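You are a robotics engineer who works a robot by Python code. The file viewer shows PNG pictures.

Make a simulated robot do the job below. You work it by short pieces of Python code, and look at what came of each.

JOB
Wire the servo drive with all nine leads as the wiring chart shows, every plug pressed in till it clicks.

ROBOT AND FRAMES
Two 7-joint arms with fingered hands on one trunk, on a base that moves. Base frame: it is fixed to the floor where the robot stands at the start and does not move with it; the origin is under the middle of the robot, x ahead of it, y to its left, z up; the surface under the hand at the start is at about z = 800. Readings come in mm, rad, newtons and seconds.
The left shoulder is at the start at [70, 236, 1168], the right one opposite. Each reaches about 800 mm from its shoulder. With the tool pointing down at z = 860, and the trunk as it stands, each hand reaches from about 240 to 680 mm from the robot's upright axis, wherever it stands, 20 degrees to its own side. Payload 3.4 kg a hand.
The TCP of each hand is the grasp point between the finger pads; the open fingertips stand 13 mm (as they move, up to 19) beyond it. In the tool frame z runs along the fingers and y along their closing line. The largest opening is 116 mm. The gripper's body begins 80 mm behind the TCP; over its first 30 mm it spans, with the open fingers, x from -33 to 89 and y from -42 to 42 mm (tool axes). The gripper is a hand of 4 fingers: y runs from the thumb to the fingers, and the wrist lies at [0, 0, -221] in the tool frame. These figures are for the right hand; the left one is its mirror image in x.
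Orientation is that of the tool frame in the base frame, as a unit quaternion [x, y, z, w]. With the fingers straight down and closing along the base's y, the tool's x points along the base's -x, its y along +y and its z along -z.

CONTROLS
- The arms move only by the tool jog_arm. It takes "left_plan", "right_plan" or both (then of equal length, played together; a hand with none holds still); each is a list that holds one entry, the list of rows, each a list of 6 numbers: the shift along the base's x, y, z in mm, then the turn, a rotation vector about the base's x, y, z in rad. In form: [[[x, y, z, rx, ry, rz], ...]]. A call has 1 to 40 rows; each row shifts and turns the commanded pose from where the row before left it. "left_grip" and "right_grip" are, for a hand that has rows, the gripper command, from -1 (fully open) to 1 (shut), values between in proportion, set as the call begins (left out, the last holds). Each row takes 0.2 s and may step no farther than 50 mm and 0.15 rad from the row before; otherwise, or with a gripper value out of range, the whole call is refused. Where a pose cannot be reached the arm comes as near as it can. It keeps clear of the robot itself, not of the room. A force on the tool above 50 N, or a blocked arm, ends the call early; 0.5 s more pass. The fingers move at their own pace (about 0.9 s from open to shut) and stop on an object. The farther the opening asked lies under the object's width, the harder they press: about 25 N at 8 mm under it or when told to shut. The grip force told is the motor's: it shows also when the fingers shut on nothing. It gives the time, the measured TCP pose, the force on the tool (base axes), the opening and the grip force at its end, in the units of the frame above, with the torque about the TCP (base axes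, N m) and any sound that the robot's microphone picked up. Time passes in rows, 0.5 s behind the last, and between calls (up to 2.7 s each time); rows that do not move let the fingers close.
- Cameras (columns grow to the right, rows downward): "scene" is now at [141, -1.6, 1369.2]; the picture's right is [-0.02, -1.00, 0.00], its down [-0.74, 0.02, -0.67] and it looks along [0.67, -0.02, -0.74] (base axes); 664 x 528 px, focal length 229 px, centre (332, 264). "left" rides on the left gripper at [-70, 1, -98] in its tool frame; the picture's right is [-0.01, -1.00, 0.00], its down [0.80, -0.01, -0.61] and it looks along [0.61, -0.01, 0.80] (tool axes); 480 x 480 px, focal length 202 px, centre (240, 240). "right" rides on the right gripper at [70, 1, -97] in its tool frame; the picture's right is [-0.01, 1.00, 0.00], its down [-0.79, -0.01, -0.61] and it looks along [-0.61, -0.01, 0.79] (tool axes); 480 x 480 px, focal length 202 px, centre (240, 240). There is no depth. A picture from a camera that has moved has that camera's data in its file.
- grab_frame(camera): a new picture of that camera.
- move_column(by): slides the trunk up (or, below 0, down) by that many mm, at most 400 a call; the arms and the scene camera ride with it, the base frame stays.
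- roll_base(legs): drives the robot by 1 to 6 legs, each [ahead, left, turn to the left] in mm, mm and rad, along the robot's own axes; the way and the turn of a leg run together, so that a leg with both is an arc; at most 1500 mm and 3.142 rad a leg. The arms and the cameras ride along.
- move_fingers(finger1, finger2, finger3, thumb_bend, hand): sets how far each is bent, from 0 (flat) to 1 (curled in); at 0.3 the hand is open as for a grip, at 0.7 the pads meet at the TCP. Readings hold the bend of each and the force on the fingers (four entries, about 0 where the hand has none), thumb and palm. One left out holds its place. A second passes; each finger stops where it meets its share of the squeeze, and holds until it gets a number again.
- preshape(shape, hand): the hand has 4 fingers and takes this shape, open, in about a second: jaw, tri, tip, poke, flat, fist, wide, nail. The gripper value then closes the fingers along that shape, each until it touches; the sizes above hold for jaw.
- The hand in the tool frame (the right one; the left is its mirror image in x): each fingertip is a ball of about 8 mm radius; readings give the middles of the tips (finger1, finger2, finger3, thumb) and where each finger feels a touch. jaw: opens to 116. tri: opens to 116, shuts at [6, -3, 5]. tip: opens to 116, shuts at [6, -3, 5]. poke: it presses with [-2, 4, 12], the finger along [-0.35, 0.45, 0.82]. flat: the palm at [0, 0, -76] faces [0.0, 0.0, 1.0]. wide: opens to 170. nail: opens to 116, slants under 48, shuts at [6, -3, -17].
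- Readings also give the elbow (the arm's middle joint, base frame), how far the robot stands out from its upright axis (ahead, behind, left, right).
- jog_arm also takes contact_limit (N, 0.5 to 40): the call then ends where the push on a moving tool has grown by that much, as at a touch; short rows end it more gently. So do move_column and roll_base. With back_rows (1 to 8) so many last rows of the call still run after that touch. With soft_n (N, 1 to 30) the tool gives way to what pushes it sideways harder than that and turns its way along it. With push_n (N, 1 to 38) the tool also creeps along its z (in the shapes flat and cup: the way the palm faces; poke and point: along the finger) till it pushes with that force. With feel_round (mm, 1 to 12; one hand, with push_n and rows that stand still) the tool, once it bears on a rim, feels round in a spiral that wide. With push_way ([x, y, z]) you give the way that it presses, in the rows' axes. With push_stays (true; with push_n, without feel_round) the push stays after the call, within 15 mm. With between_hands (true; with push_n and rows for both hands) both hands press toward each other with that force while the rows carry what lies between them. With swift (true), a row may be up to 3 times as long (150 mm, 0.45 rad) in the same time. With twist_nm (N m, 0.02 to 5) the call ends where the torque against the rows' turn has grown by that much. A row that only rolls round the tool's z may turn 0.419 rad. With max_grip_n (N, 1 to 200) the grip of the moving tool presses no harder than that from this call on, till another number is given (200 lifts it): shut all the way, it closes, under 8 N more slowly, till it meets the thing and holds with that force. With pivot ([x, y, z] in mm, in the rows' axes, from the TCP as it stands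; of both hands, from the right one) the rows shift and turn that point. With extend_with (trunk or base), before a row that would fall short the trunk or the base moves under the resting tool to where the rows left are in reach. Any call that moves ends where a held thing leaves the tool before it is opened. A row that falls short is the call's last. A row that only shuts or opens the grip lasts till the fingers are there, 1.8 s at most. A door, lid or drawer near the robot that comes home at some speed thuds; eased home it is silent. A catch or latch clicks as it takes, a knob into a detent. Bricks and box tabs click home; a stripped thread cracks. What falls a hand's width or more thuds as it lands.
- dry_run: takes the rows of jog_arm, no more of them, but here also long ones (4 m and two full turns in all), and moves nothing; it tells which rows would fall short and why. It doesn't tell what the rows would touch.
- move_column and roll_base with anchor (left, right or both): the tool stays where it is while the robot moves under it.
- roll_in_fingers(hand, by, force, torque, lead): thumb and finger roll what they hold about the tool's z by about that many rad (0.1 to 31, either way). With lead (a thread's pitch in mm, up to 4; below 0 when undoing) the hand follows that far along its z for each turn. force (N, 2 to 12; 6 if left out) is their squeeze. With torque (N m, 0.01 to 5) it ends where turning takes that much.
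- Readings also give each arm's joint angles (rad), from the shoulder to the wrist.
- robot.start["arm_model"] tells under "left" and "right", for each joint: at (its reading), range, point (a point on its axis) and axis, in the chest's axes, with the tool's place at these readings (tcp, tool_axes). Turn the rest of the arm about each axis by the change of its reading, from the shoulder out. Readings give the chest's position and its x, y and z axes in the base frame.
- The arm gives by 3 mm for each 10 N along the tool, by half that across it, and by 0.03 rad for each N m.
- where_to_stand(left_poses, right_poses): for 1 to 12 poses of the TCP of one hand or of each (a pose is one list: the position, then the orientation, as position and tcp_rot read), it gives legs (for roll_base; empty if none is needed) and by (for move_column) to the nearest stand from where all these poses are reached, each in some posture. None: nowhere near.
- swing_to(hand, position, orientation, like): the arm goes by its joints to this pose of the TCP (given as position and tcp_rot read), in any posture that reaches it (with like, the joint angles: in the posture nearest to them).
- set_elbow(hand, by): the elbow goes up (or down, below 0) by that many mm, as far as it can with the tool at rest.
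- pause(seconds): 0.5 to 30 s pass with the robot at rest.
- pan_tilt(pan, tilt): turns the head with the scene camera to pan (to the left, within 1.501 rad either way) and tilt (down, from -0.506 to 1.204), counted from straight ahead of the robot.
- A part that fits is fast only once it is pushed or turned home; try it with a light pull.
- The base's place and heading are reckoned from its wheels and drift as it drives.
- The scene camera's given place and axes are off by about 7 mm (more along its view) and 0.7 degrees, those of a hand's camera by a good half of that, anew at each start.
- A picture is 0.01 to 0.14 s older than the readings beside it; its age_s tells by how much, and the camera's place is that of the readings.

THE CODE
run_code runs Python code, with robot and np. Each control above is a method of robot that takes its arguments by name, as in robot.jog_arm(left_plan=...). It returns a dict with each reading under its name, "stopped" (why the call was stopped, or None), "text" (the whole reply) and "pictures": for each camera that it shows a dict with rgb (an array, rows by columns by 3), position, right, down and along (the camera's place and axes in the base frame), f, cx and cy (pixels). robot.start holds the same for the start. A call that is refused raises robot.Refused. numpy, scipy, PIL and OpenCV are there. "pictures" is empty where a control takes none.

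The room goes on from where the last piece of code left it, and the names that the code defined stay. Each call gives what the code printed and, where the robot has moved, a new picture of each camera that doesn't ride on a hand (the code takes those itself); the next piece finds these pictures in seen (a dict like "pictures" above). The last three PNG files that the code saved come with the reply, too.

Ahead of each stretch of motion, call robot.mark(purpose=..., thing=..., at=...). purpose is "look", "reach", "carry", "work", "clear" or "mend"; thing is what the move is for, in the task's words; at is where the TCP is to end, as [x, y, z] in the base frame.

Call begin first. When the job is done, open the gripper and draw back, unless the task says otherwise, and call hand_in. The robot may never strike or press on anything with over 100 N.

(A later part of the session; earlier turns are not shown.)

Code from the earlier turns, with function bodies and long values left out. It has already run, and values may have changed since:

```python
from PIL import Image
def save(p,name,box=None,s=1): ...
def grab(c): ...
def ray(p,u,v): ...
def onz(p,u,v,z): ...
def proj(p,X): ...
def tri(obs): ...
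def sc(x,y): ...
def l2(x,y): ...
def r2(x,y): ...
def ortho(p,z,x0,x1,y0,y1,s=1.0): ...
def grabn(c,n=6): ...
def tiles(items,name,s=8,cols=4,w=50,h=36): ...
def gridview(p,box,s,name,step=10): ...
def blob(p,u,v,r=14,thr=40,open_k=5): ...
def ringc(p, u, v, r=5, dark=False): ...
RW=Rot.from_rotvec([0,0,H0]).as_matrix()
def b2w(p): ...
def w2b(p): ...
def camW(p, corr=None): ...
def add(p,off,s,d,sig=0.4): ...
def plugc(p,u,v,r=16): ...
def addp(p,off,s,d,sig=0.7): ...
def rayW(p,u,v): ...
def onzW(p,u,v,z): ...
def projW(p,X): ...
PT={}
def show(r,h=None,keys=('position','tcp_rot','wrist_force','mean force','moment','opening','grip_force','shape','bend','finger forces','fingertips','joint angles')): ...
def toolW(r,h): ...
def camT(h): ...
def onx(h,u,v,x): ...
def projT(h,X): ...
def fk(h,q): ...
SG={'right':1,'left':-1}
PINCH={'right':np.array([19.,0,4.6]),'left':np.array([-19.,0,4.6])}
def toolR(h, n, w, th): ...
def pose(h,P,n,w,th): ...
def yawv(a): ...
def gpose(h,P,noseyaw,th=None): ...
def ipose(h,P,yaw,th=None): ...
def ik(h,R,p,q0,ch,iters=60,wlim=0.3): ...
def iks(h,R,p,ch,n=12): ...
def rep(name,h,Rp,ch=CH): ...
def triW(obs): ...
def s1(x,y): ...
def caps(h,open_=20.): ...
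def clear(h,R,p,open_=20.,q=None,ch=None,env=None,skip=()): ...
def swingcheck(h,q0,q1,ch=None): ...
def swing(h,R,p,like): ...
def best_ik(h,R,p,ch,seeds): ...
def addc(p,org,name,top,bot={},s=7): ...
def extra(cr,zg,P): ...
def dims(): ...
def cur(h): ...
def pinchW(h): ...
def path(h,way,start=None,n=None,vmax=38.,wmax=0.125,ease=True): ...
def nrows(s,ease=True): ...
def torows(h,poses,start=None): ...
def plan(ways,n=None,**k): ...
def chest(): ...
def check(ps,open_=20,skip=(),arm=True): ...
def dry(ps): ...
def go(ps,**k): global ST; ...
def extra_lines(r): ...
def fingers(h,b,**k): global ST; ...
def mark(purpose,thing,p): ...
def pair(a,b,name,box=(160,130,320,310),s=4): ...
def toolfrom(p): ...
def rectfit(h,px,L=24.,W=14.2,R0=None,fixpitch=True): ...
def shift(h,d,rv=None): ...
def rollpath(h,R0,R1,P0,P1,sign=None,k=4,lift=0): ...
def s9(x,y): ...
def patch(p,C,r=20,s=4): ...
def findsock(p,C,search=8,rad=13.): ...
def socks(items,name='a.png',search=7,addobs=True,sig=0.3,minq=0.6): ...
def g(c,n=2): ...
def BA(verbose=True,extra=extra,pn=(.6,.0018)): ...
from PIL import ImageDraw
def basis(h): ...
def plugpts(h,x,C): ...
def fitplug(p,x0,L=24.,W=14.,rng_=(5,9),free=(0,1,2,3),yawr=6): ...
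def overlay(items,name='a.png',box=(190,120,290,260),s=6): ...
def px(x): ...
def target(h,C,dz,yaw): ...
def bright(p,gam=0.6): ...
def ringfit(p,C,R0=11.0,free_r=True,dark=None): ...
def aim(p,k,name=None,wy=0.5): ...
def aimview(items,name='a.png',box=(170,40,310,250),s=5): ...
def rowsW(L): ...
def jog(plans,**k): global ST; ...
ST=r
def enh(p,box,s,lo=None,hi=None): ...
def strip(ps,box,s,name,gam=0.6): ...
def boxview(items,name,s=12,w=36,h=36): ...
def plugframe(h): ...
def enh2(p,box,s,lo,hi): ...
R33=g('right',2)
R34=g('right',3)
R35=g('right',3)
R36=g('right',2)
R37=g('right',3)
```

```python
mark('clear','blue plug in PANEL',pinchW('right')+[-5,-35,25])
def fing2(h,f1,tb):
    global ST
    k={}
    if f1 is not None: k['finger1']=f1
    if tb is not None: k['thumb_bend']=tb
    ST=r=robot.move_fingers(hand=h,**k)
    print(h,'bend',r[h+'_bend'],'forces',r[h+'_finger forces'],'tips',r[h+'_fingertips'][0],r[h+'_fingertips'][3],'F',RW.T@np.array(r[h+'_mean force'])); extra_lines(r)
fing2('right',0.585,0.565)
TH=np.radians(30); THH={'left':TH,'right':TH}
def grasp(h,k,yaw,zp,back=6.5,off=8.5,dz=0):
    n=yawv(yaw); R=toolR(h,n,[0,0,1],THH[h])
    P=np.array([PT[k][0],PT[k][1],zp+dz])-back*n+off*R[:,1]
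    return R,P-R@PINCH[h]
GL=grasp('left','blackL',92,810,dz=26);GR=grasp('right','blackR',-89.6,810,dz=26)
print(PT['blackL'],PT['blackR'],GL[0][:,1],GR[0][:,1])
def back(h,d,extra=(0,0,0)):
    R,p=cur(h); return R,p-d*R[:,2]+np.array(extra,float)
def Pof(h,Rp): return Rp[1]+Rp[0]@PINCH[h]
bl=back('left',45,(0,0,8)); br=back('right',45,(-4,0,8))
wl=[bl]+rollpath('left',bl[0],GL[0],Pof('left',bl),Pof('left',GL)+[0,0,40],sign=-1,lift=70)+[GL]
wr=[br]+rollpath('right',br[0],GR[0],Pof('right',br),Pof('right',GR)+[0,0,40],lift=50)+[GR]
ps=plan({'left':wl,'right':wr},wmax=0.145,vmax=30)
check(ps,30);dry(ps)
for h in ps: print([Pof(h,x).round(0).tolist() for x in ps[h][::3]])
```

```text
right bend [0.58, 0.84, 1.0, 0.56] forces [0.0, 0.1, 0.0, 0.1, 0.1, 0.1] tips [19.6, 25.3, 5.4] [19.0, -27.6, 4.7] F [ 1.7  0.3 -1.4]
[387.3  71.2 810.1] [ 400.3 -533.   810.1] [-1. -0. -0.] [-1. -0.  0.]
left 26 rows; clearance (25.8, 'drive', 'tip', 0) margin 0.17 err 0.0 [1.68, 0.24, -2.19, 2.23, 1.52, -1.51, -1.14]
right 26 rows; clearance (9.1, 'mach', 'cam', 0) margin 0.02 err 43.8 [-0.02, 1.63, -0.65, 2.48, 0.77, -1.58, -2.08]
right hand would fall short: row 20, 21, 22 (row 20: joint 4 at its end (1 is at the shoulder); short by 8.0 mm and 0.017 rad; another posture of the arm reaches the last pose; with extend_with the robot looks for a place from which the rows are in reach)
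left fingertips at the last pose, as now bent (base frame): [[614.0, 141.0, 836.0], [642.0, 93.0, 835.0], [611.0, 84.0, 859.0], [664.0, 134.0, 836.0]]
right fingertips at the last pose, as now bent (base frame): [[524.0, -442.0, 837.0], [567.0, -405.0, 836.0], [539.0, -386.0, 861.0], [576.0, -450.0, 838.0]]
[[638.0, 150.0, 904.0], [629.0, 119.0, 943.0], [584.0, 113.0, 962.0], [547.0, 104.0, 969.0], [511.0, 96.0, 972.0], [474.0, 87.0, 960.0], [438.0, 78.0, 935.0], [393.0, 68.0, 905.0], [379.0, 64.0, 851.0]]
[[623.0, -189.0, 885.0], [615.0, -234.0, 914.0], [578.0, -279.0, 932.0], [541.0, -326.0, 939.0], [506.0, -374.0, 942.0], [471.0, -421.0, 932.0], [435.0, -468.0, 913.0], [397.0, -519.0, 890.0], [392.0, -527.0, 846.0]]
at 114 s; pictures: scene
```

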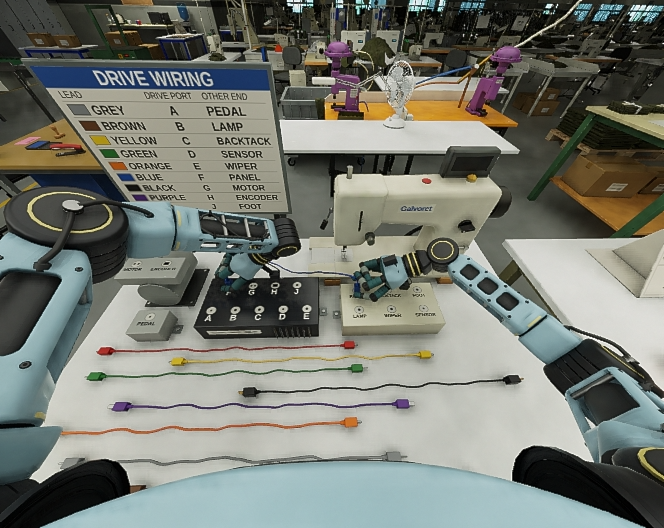

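```python
wr=[br]+rollpath('right',br[0],GR[0],Pof('right',br),Pof('right',GR)+[14,0,14],lift=45)+[GR]
ps=plan({'left':wl,'right':wr},wmax=0.145,vmax=30)
check(ps,30);r=dry(ps)
if 'every row is in reach' in r['text']:
    mark('reach','black lead, both plugs',GR[1])
    r=go(ps)
    fing2('left',0.685,0.565);fing2('right',0.685,None)
    L40=g('left',3);R40=g('right',3);S40=g('scene',3)
    pair(L40,R40,'a.png',(170,120,310,290),5)
    save(S40,'b.png',(100,200,480,350),3.6)
```

```text
left 26 rows; clearance (25.8, 'drive', 'tip', 0) margin 0.17 err 0.0 [1.68, 0.24, -2.19, 2.23, 1.52, -1.51, -1.14]
right 26 rows; clearance (9.1, 'mach', 'cam', 0) margin 0.04 err 0.0 [0.27, 1.62, -0.94, 2.48, 0.76, -1.59, -2.09]
every row is in reach
left fingertips at the last pose, as now bent (base frame): [[614.0, 141.0, 836.0], [642.0, 93.0, 835.0], [611.0, 84.0, 859.0], [664.0, 134.0, 836.0]]
right fingertips at the last pose, as now bent (base frame): [[524.0, -442.0, 837.0], [567.0, -405.0, 836.0], [540.0, -386.0, 860.0], [577.0, -450.0, 838.0]]
left pinch [379.5  64.2 837.8] err [ 0.5 -0.2  1.6] [ 0.5 -0.2 -0.1] F [-0.1  0.3  0.5] q [1.66, 0.25, -2.17, 2.23, 1.5, -1.55, -1.13]
right pinch [ 393.5 -526.   836. ] err [1.8 0.6 0. ] [ 0.1 -0.1  0.1] F [ 0.5 -0.5  0.2] q [0.43, 1.62, -1.1, 2.48, 0.75, -1.59, -2.1]
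left bend [0.67, 0.84, 1.0, 0.56] forces [0.1, 0.0, 0.0, 0.0, 0.0, 0.0] tips [-18.4, 11.4, 4.9] [-19.0, -28.0, 4.9] F [-0.1 -0.   0.3]
right bend [0.68, 0.84, 1.0, 0.56] forces [0.0, 0.0, 0.0, 0.0, 0.0, 0.1] tips [18.6, 10.7, 4.8] [19.0, -27.6, 4.7] F [-0.2  0.3  0. ]
at 123 s; pictures: scene, a.png, b.png
```

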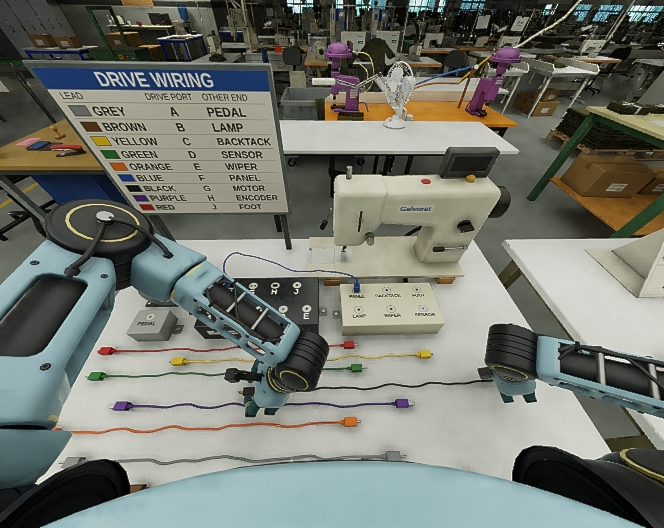

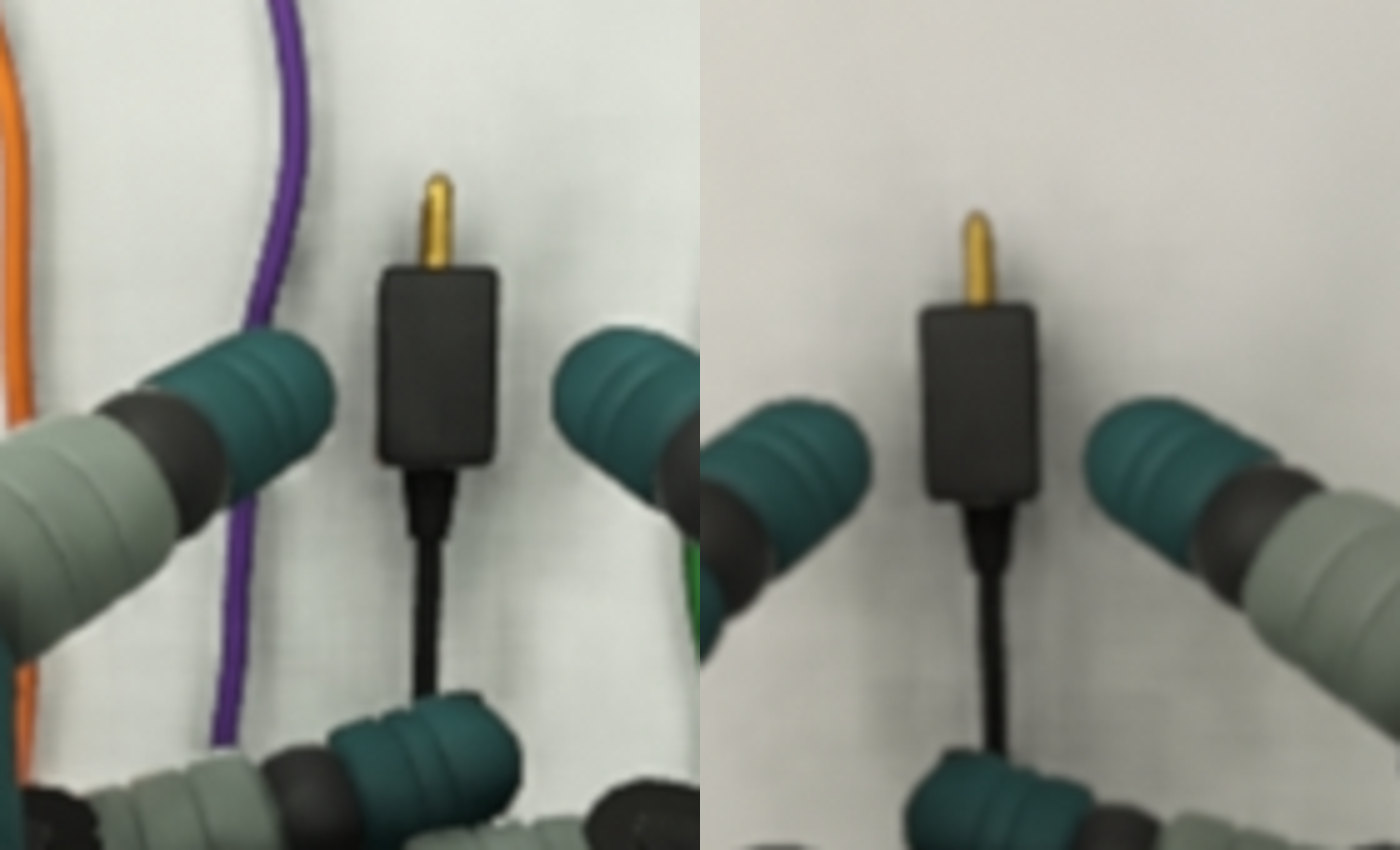

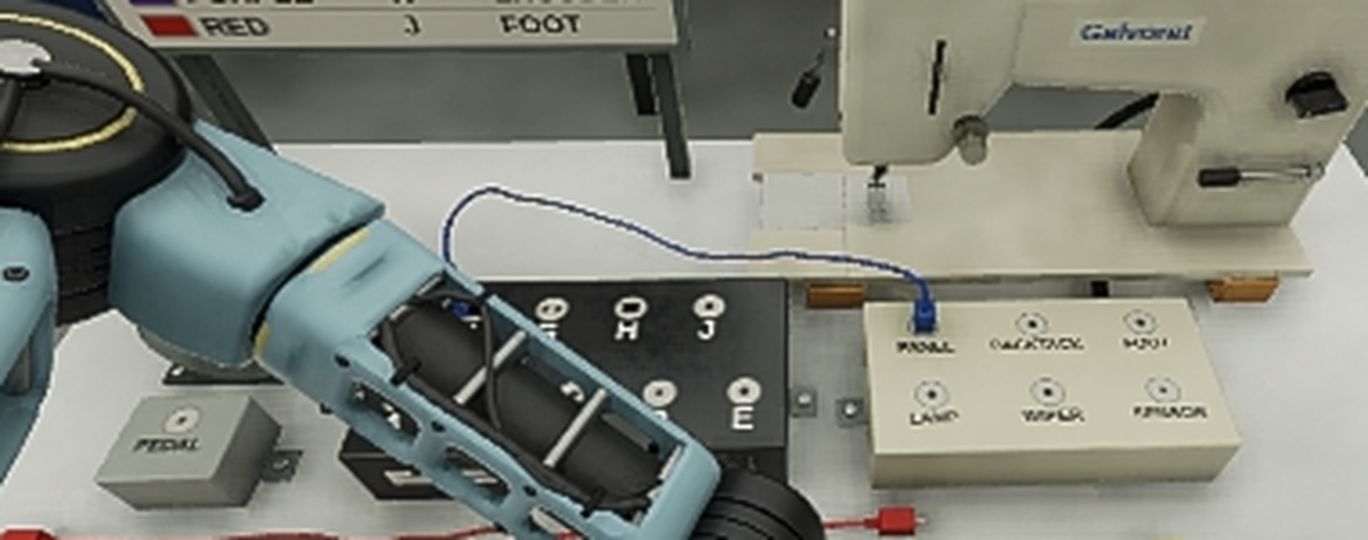

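```python
def overlay(items,name='a.png',box=(190,120,290,260),s=6):
    w=s*(box[2]-box[0]); im=Image.new('RGB',(w*len(items),s*(box[3]-box[1])))
    for i,(p,x,(L,W,H)) in enumerate(items):
        t=Image.fromarray(bright(p,.7)['rgb']).crop(box).resize((w,im.height),Image.BICUBIC); d=ImageDraw.Draw(t); h=p['cam']
        f=lambda C:[tuple(v) for v in (projT(h,plugpts(h,x,C))-box[:2])*s]
        d.line(f([[L/2,-W/2,0],[L/2,W/2,0],[-L/2,W/2,0],[-L/2,-W/2,0],[L/2,-W/2,0]]),fill=(255,0,255))
        d.line(f([[L/2,0,-H/2],[L/2+14,0,-H/2]]),fill=(255,0,0))
        im.paste(t,(i*w,0))
    im.save(name)
DB=(25.4,15,20)
XS={}
for p in (L40,R40):
    h=p['cam']; XS[h]=x=fitplug(p,[6.5,-8.5*SG[h],-16,0,0],L=25.4,W=15,rng_=(4,4)); Rt,t=toolfrom(p)
    print(h,px(x),'pinch z',(t+Rt@PINCH[h])[2],'top z',(t+Rt@plugpts(h,x,[0,0,0]))[2])
overlay([(L40,XS['left'],DB),(R40,XS['right'],DB)])
```

```text
left [s 5.0 lat 8.5 top -16.7 yaw 0.8 pitch 0.0] pinch z 837.7160812780288 top z 821.1286095343037
right [s 8.3 lat -9.0 top -16.9 yaw -1.0 pitch 0.0] pinch z 837.4256342407213 top z 820.602633128666
at 123 s; pictures: a.png
```

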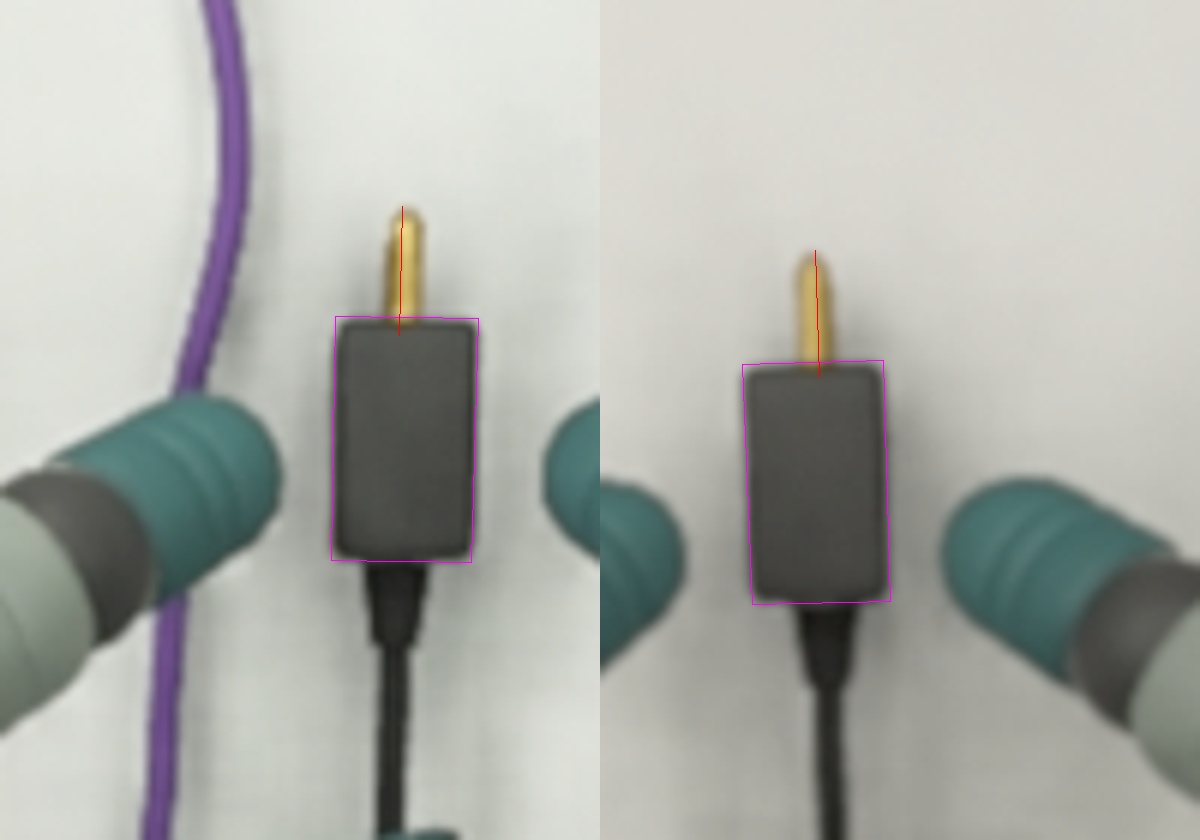

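```python
def settle(h,p,x,top,s,lat):
    Rt,t=toolfrom(p); B=Rt@basis(h)
    d=B@(x[:3]-np.array([s,lat,top]))
    n=B@np.array([np.cos(x[3]),np.sin(x[3]),0]); a=np.arctan2(np.cross(B[:,0],n)[2],B[:,0]@n)
    return shift(h,d,[0,0,a])
ps=plan({'left':[settle('left',L40,XS['left'],9.8,6.5,8.3)],'right':[settle('right',R40,XS['right'],9.8,6.5,-8.5)]},n=4)
r=go(ps)
L41=g('left',2);R41=g('right',2)
for p in (L41,R41):
    h=p['cam']; XS[h]=x=fitplug(p,[6.5,-8.5*SG[h],9.8,0,0],L=25.4,W=15,rng_=(2,2)); print(h,px(x),(toolfrom(p)[1]+toolfrom(p)[0]@PINCH[h]))
overlay([(L41,XS['left'],DB),(R41,XS['right'],DB)])
```

```text
left pinch [378.2  64.1 811.2] err [-1.8  1.1  0.1] [-0.5 -0.   0.1] F [-1.   2.1  4. ] q [1.6, 0.22, -2.22, 2.18, 1.44, -1.52, -1.13]
right pinch [ 394.2 -527.6  811.6] err [0.5 0.1 2.1] [-0.1  0.1 -0.1] F [-1.  -1.3  2.4] q [0.39, 1.56, -1.13, 2.42, 0.68, -1.56, -2.1]
left [s 1.7 lat 9.5 top 13.3 yaw 2.2 pitch 0.0] [378.8  63.4 811.4]
right [s 4.4 lat -7.3 top 10.9 yaw 0.5 pitch 0.0] [ 394.5 -527.7  811.8]
at 124 s; pictures: scene, a.png
```

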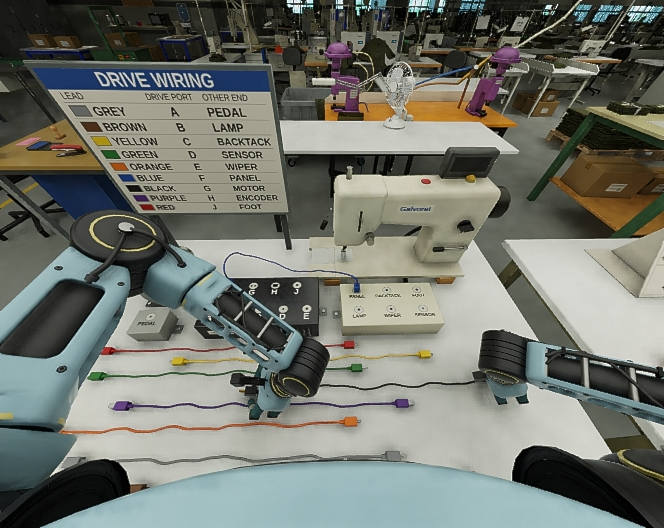

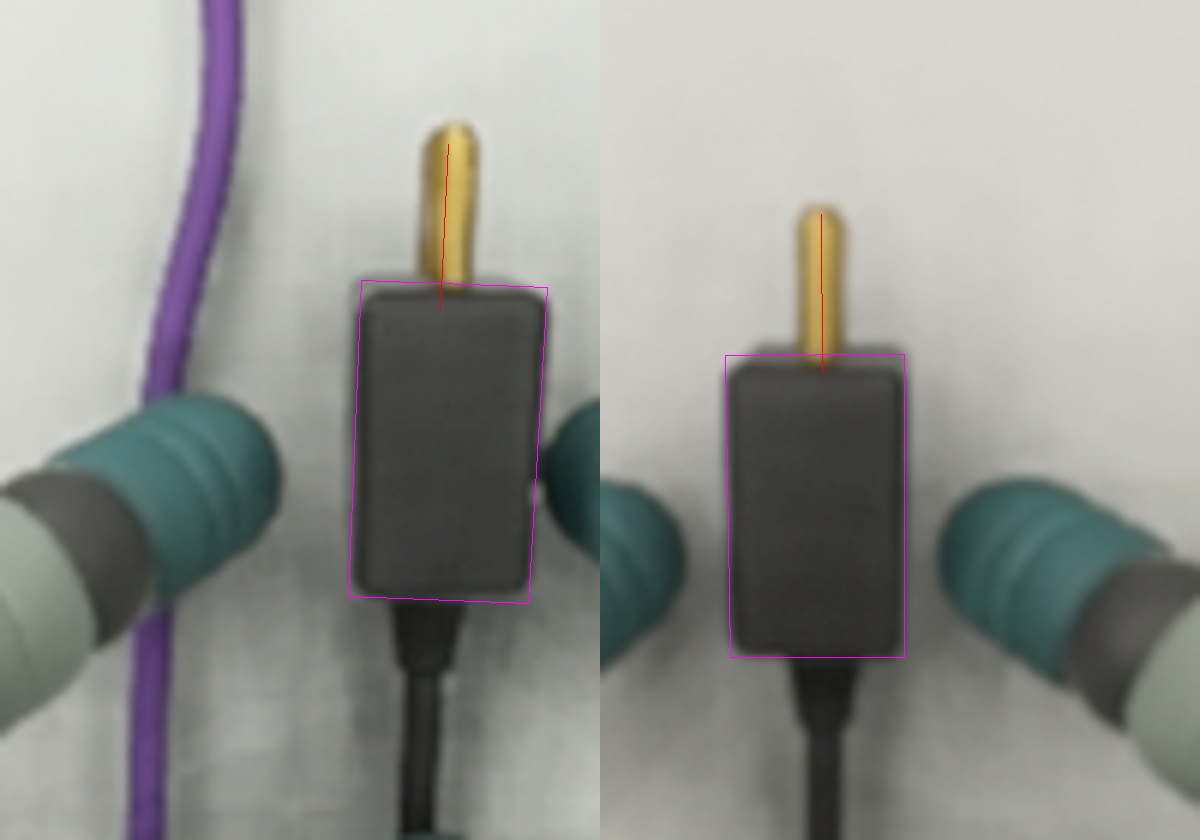

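```python
mark('mend','black lead, both plugs',pinchW('right')+[0,0,30])
r=jog({'left':[[3,0,10],[3,0,14],[0,0,6]],'right':[[4,0,10],[4,0,14],[0,0,6]]})
ST=r=robot.preshape(shape='nail',hand='right'); print(r['right_fingertips'],r['right_bend'])
r=jog({'right':[[0,0,0]]},right_grip=0.56); print(r['right_fingertips'],r['right_bend'],r['right_opening'])
R42=g('right',2)
ST=r=robot.move_fingers(hand='right',finger1=0.685,thumb_bend=0.565); print(r['right_fingertips'],r['right_bend'])
R43=g('right',2)
pair(R42,R43,'a.png',(60,120,420,400),2)
```

```text
left pinch [386.1  62.6 840.1] F [ 1.3  0.  -0.6] mean [0. 0. 0.] M [-0.01, -0.01, 0.02] fing 0.0 0.0
right pinch [ 401.5 -527.9  840.2] F [ 1.1  0.6 -0.1] mean [0. 0. 0.] M [-0.02, -0.02, 0.0] fing 0.0 0.0
[[18.4, 64.3, 4.5], [-18.9, 62.9, 5.1], [-17.9, -59.4, 5.7], [17.6, -65.1, 4.3]] [0.31, 0.32, 0.35, 0.31]
right pinch [ 401.4 -528.   840.3] F [-0.3  0.5  0.6] mean [-0.   0.  -0.1] M [0.01, -0.04, -0.01] fing 0.1 0.1
[[19.6, 19.7, -17.5], [-18.7, 20.1, -17.6], [-18.7, -20.3, -16.2], [17.9, -21.4, -18.5]] [0.66, 0.66, 0.66, 0.48] 25.3
[[18.9, 2.8, -8.9], [-18.7, 20.1, -17.6], [-18.7, -20.3, -16.2], [17.6, -27.7, 4.4]] [0.76, 0.66, 0.66, 0.56]
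at 130 s; pictures: scene, a.png
```

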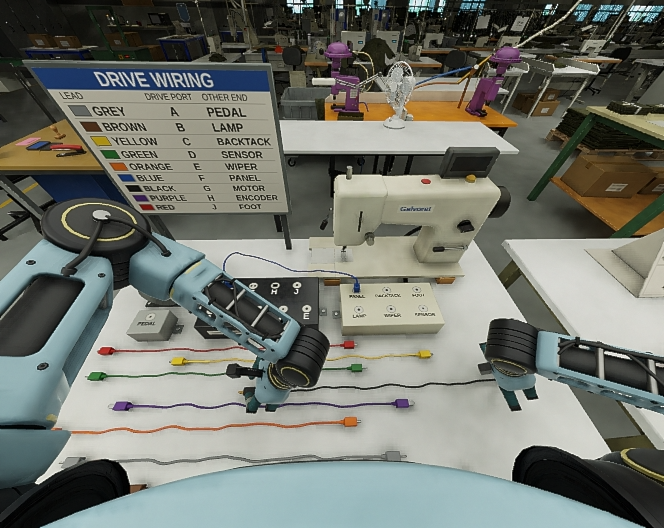

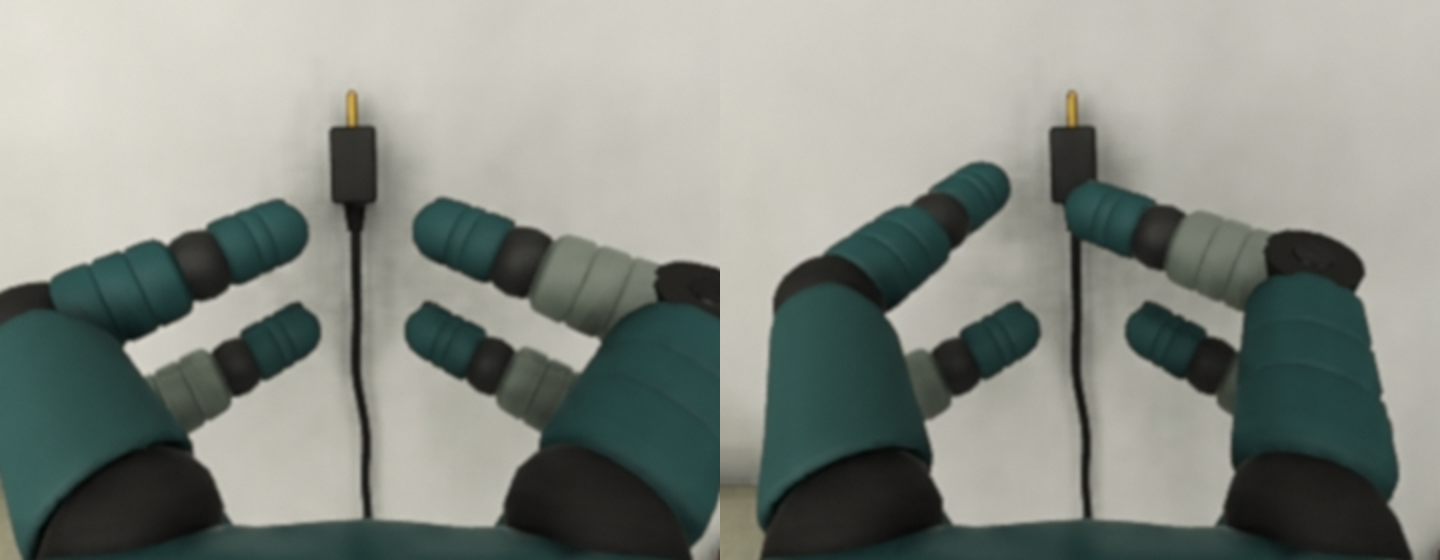

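```python
ST=r=robot.preshape(shape='nail',hand='left')
r=jog({'left':[[0,0,0]]},left_grip=0.56); print(r['left_fingertips'],r['right_fingertips'],r['right_bend'])
ST=r=robot.move_fingers(hand='left',finger1=0.685,thumb_bend=0.565); print(r['left_fingertips'],r['left_bend'],r['right_fingertips'],r['right_bend'])
L44=g('left',2);R44=g('right',2)
pair(L44,R44,'a.png',(60,120,420,400),2)
```

```text
left pinch [386.3  62.7 840.2] F [ 0.3 -0.6 -0.2] mean [-0.1 -0.1  0. ] M [-0.06, 0.03, 0.02] fing 0.0 0.1
[[-19.1, 21.0, -18.1], [18.5, 21.1, -17.3], [19.0, -19.4, -17.4], [-18.7, -21.1, -16.7]] [[18.9, 10.9, 5.0], [-18.7, 20.1, -17.6], [-18.7, -20.3, -16.2], [17.6, -27.7, 4.4]] [0.68, 0.66, 0.66, 0.56]
[[-18.3, 1.3, -9.2], [18.5, 21.1, -17.3], [19.0, -20.0, -16.2], [-19.3, -28.0, 4.3]] [0.76, 0.66, 0.66, 0.56] [[18.9, 10.9, 5.0], [-18.7, 20.1, -17.6], [-18.7, -20.3, -16.2], [17.6, -27.7, 4.4]] [0.68, 0.66, 0.66, 0.56]
at 134 s; pictures: scene, a.png
```

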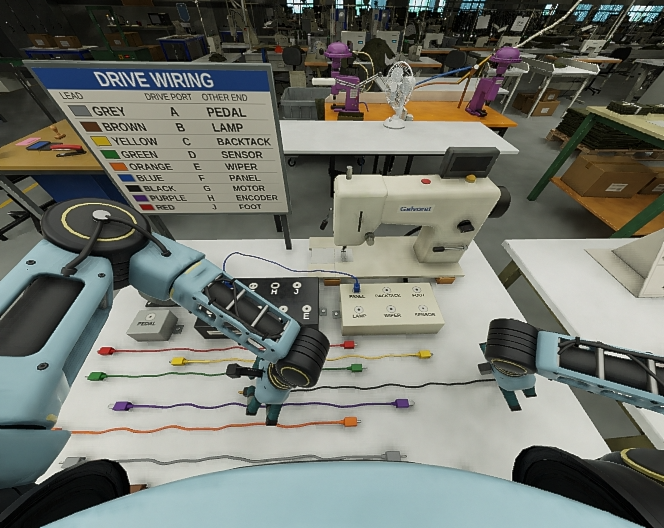

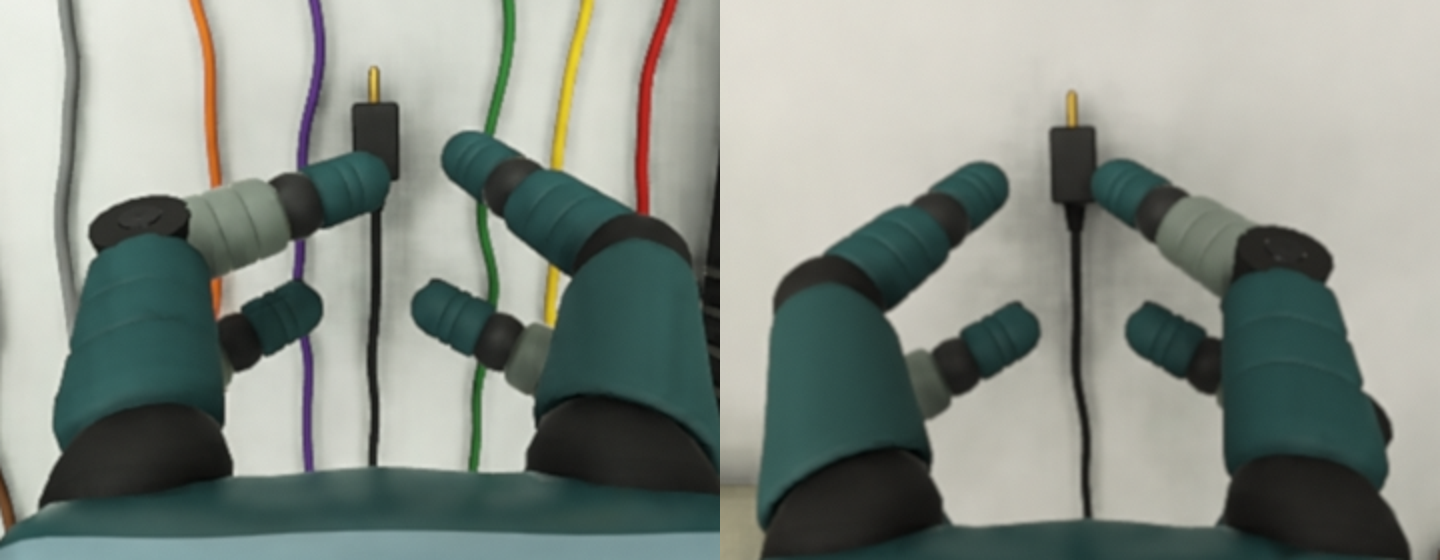

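```python
ST=r=robot.pause(seconds=1.0); print(r['left_fingertips'])
L45=g('left',2);R45=g('right',2)
for p in (L45,R45):
    h=p['cam']; XS[h]=x=fitplug(p,[5,-2*SG[h],-19,0,0],L=25.4,W=15,rng_=(4,4)); Rt,t=toolfrom(p)
    print(h,px(x),'top z',(t+Rt@plugpts(h,x,[0,0,0]))[2])
overlay([(L45,XS['left'],DB),(R45,XS['right'],DB)])
```

```text
[[-19.3, 6.6, 0.2], [18.5, 21.1, -17.3], [19.0, -20.0, -16.2], [-19.6, -28.4, 5.1]]
left [s 6.9 lat 2.6 top -20.9 yaw -1.6 pitch 0.0] top z 819.3944612662244
right [s 7.0 lat -2.2 top -20.5 yaw 0.6 pitch 0.0] top z 818.6465793670504
at 135 s; pictures: scene, a.png
```

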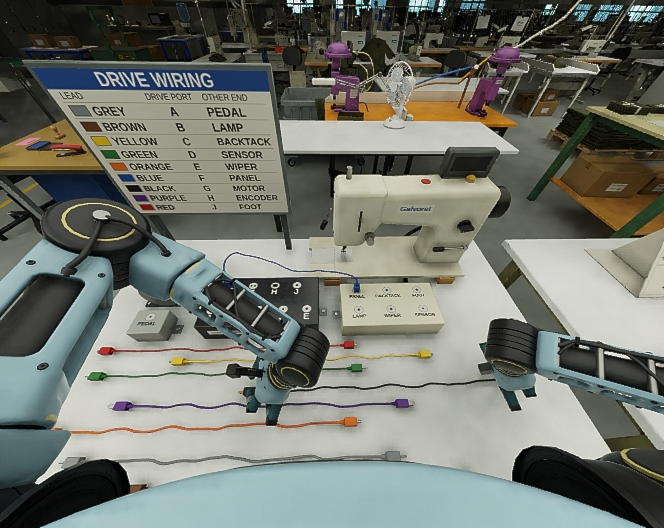

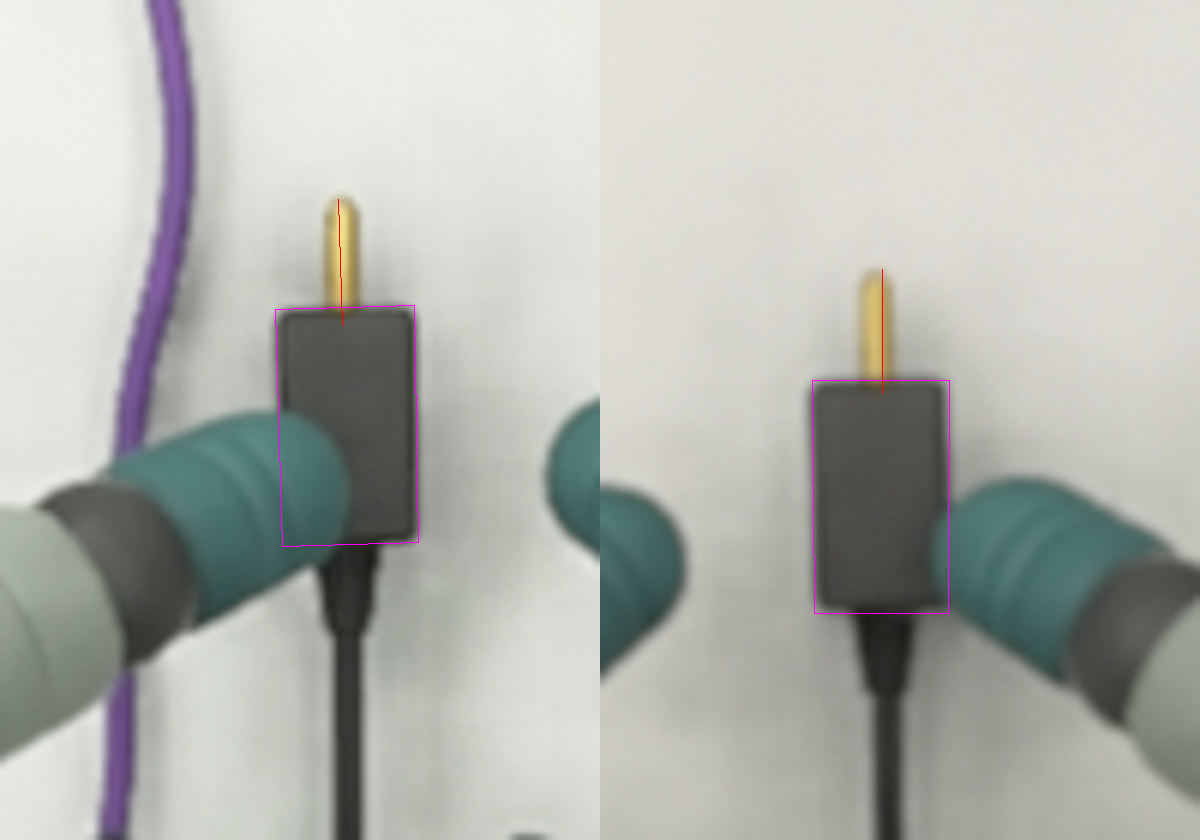

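```python
mark('reach','black lead, both plugs',pinchW('right')+[-6,0,-30])
for h in XS: XS[h][3]=0
tl=settle('left',L45,XS['left'],9.6,6.8,8.5);tr=settle('right',R45,XS['right'],9.4,6.8,-8.5)
ps=plan({'left':[(tl[0],tl[1]+[0,0,22]),tl],'right':[(tr[0],tr[1]+[0,0,22]),tr]},n=6)
r=go(ps); print(r['left_fingertips'],r['left_finger forces'],r['right_finger forces'])
L46=g('left',2);R46=g('right',2)
for p in (L46,R46):
    h=p['cam']; XS[h]=x=fitplug(p,[6.5,-8.5*SG[h],9.8,0,0],L=25.4,W=15,rng_=(2,2)); print(h,px(x),(toolfrom(p)[1]+toolfrom(p)[0]@PINCH[h]))
overlay([(L46,XS['left'],DB),(R46,XS['right'],DB)])
```

```text
left pinch [380.3  63.6 811.1] err [-0.2  0.9  1.4] [0.1 0.2 0.1] F [-0.6  3.6  7. ] q [1.59, 0.22, -2.21, 2.18, 1.43, -1.52, -1.14]
right pinch [ 395.3 -528.2  810.6] err [0.1 0.2 0.2] [-0. -0. -0.] F [ 0.2 -0.3 -0.1] q [0.38, 1.56, -1.13, 2.42, 0.68, -1.56, -2.1]
[[-18.8, 11.1, 4.1], [18.8, 21.6, -17.6], [19.0, -20.0, -16.2], [-19.6, -28.4, 5.1]] [0.0, 0.0, 0.0, 0.0, 0.1, 0.0] [0.1, 0.0, 0.0, 0.0, 0.0, 0.1]
left [s 4.9 lat 8.2 top 11.0 yaw -0.2 pitch 0.0] [380.1  63.6 810.8]
right [s 7.8 lat -9.5 top 10.2 yaw -1.1 pitch 0.0] [ 393.9 -526.1  811.2]
at 137 s; pictures: scene, a.png
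```

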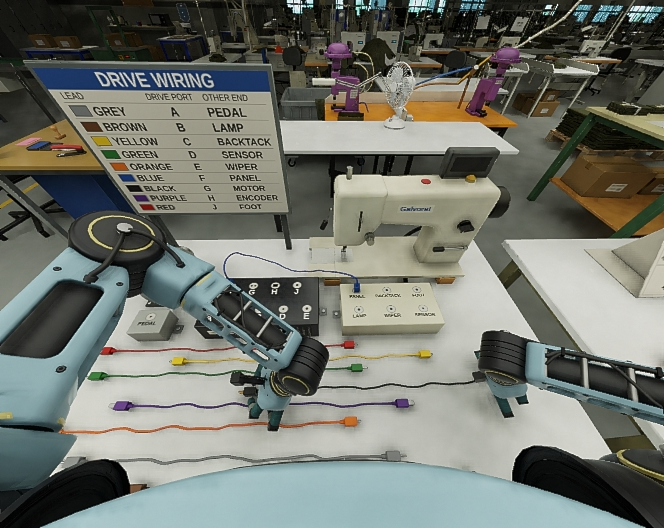

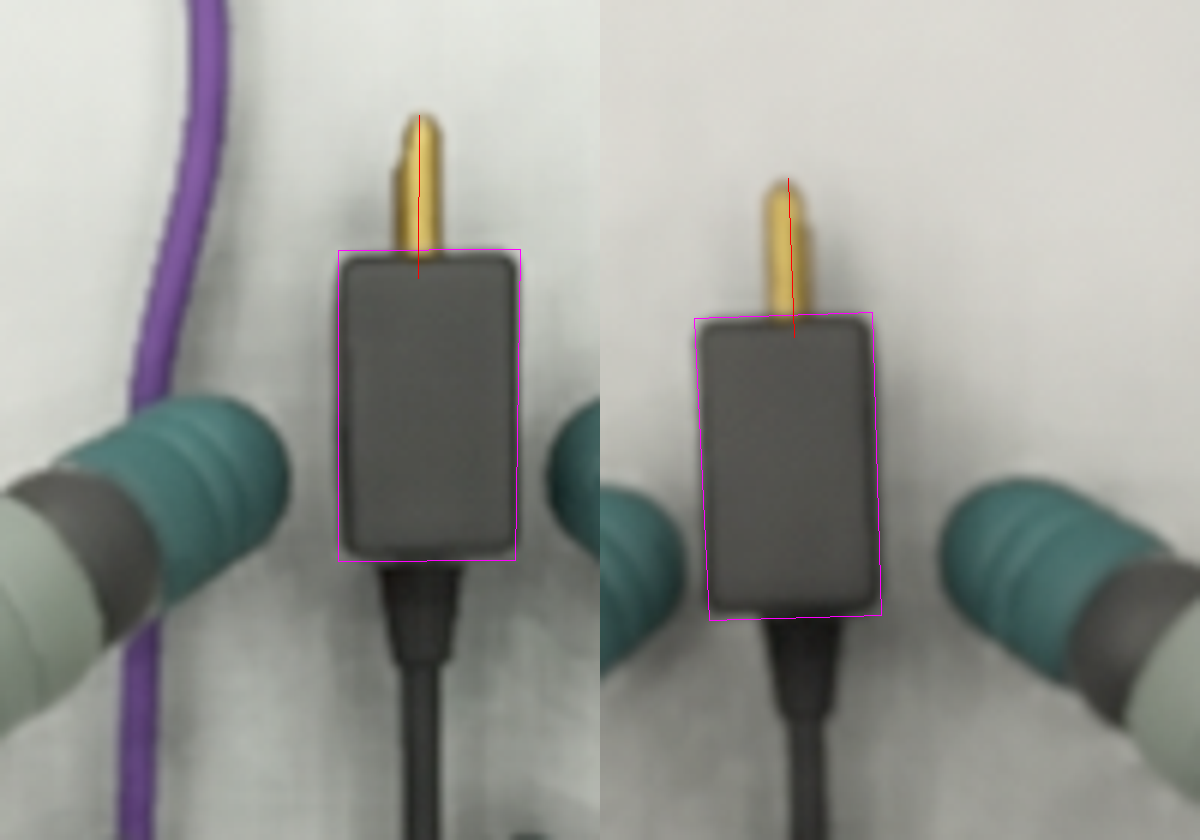

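```python
fing2('right',None,0.69);fing2('left',None,0.69)
L47=g('left',2);R47=g('right',2)
print(ST['right_finger forces'],ST['right_fingertips'])
for p in (L47,R47):
    h=p['cam']; XS[h]=x=fitplug(p,[6.5,0,10,0,0],L=25.4,W=15,rng_=(3,5)); print(h,px(x))
overlay([(L47,XS['left'],DB),(R47,XS['right'],DB)])
```

```text
right bend [0.62, 0.66, 0.66, 0.67] forces [9.5, 0.0, 0.0, 0.0, 6.4, 0.0] tips [18.9, 19.1, 6.5] [18.5, -8.0, 2.6] F [0.8 0.1 2.4]
left bend [0.62, 0.65, 0.66, 0.69] forces [16.9, 0.0, 0.0, 0.1, 11.9, 0.0] tips [-19.0, 19.5, 7.4] [-17.6, -7.1, 3.6] F [0.2 2.5 8. ]
[9.8, 0.0, 0.0, 0.0, 6.3, 0.0] [[18.9, 17.1, 6.1], [-18.7, 20.1, -17.6], [-18.7, -20.3, -16.2], [19.0, -10.2, 2.4]]
left [s 3.6 lat -5.7 top 11.8 yaw -5.6 pitch 0.0]
right [s 7.3 lat 4.7 top 10.3 yaw -2.4 pitch 0.0]
at 140 s; pictures: scene, a.png
```

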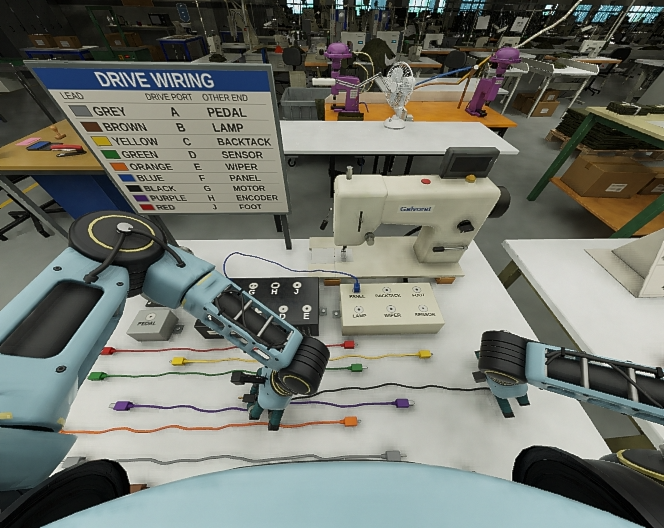

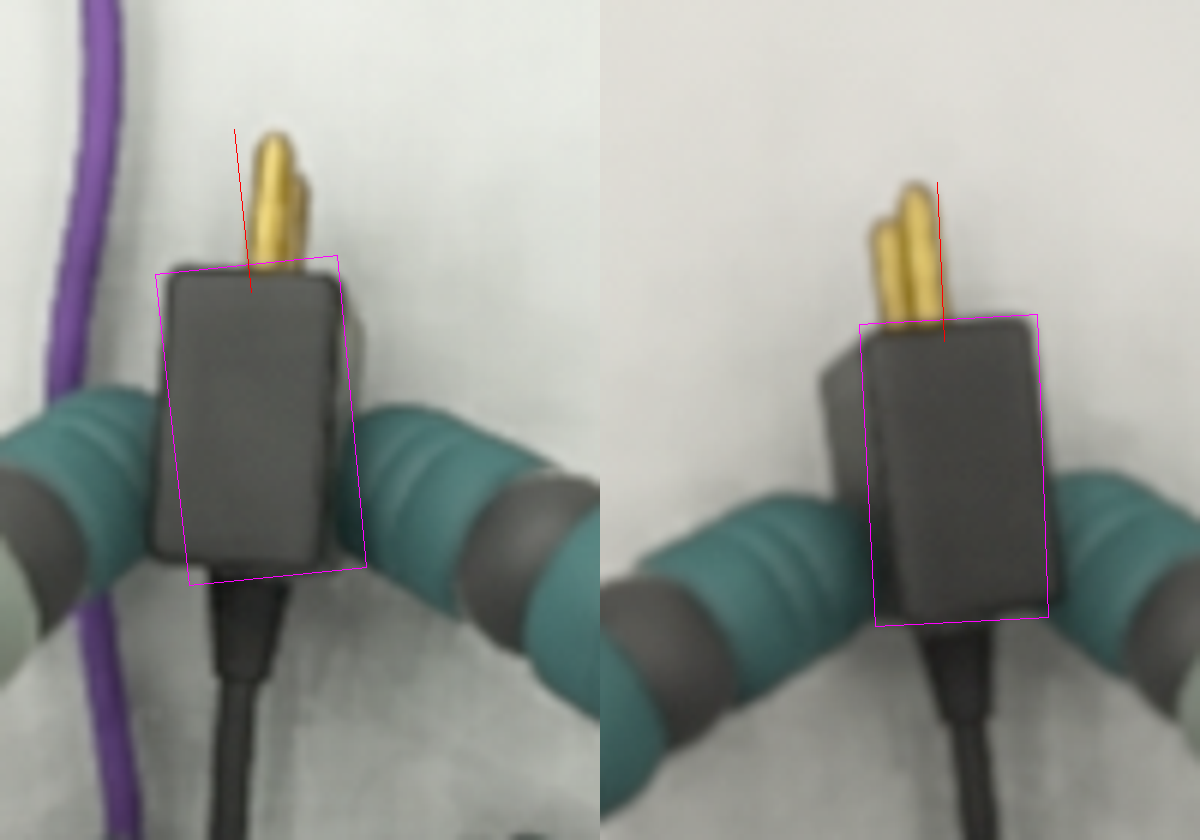

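```python
mark('mend','black lead, both plugs',pinchW('right'))
fing2('right',0.6,0.575);fing2('left',0.6,0.575)
L48=g('left',2);R48=g('right',2)
for p in (L48,R48):
    h=p['cam']; XS[h]=x=fitplug(p,[6.,0,10,0,0],L=25.4,W=15,rng_=(3,6),yawr=9); print(h,px(x))
overlay([(L48,XS['left'],DB),(R48,XS['right'],DB)])
```

```text
right bend [0.61, 0.66, 0.66, 0.57] forces [3.1, 0.0, 0.0, 0.0, 0.0, 0.0] tips [19.1, 21.0, 7.1] [19.5, -22.6, 1.7] F [-0.2  0.4  3.5]
left bend [0.6, 0.65, 0.66, 0.57] forces [7.5, 0.0, 0.0, 0.0, 0.0, 0.0] tips [-19.5, 20.9, 7.5] [-18.1, -24.4, 3.1] F [-1.1  1.1  8.6]
left [s 5.2 lat -0.4 top 8.4 yaw 0.4 pitch 0.0]
right [s 7.2 lat -3.2 top 9.7 yaw -2.2 pitch 0.0]
at 142 s; pictures: scene, a.png
```

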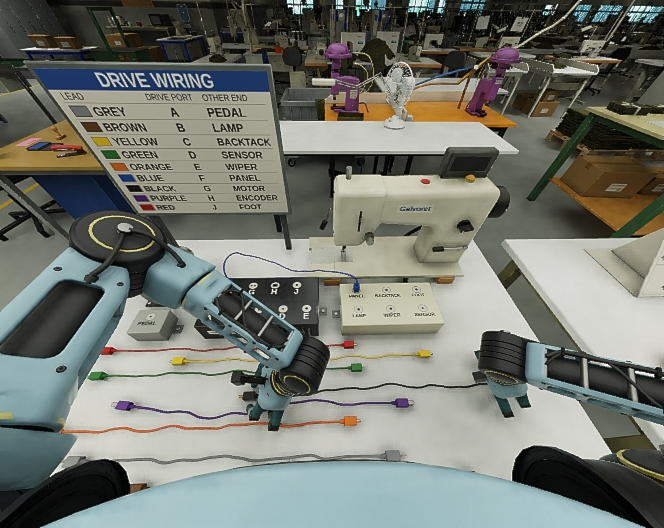

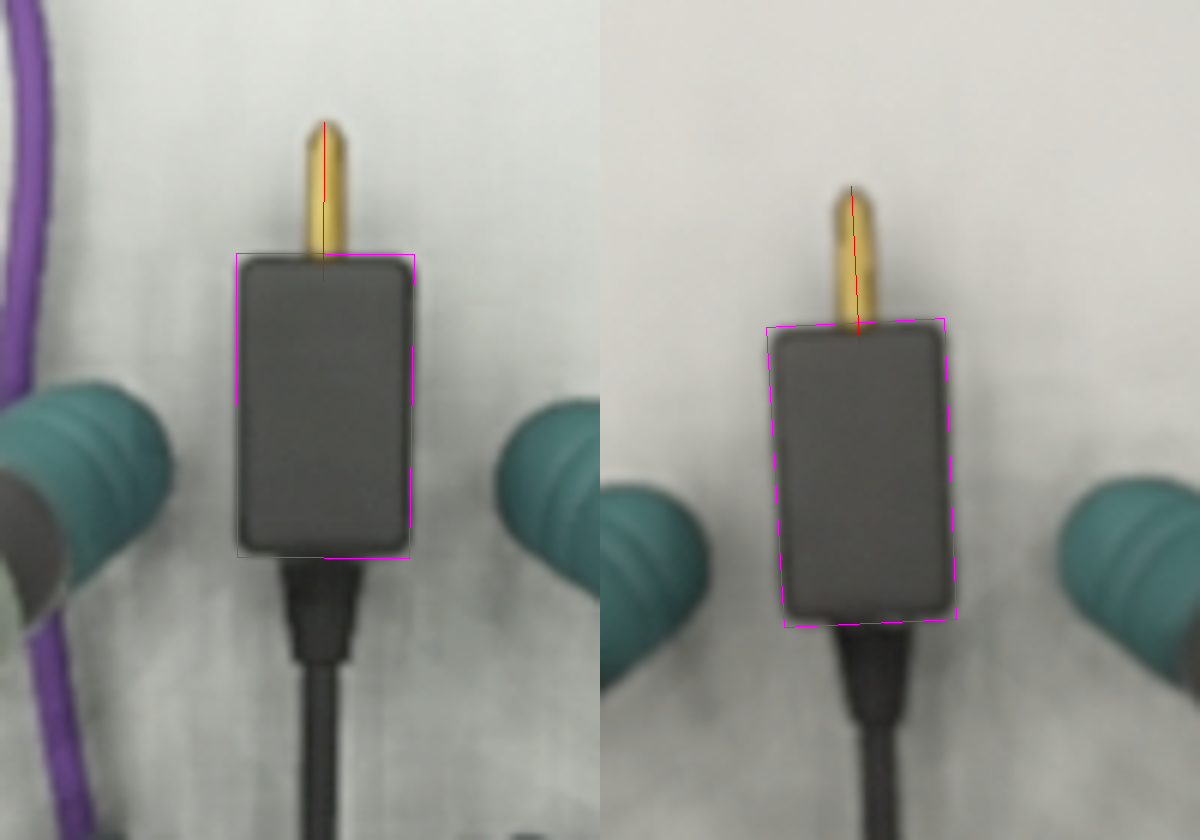

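```python
r=jog({'left':[[0,0,1.5],[-3,-.5,.8],[-2.8,-.5,0]],'right':[[0,0,1.2],[-1.4,-.3,.3],[-1.4,-.3,0]]})
print(r['left_fingertips'],r['right_fingertips'])
fing2('right',0.76,0.618);fing2('left',0.76,0.618)
L49=g('left',2);R49=g('right',2)
print(ST['right_finger forces'],ST['right_fingertips'])
for p in (L49,R49):
    h=p['cam']; XS[h]=x=fitplug(p,[6.,-6*SG[h],9,0,0],L=25.4,W=15,rng_=(3,4)); print(h,px(x))
overlay([(L49,XS['left'],DB),(R49,XS['right'],DB)])
```

```text
left pinch [374.6  61.  812.9] F [-0.   0.1 -0.2] mean [0. 0. 0.] M [0.0, 0.0, 0.02] fing 0.1 0.0
right pinch [ 390.9 -528.4  812. ] F [ 0.2 -0.4 -0.4] mean [0. 0. 0.] M [-0.02, -0.0, 0.0] fing 0.0 0.1
[[-18.7, 22.9, 5.6], [18.3, 21.2, -17.3], [19.0, -20.0, -16.2], [-18.9, -26.1, 3.8]] [[19.4, 23.3, 4.5], [-18.7, 20.1, -17.6], [-18.7, -20.3, -16.2], [19.2, -27.3, 5.0]]
right bend [0.74, 0.66, 0.66, 0.6] forces [11.0, 0.0, 0.0, 0.1, 11.2, 0.0] tips [19.0, 2.4, -1.8] [18.6, -23.3, 5.3] F [-0.  -0.3  0.2]
left bend [0.73, 0.65, 0.66, 0.61] forces [9.2, 0.0, 0.1, 0.0, 8.3, 0.0] tips [-19.2, 2.8, -0.9] [-18.5, -22.4, 5.8] F [-0.   0.   0.8]
[7.5, 0.0, 0.0, 0.0, 6.5, 0.0] [[19.1, 2.6, 0.3], [-18.7, 20.1, -17.6], [-19.4, -20.6, -16.8], [19.5, -24.6, 6.0]]
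left [s 5.6 lat 9.9 top 8.7 yaw 0.6 pitch 0.0]
right [s 8.3 lat -10.8 top 8.6 yaw 4.0 pitch 0.0]
at 147 s; pictures: scene, a.png
```

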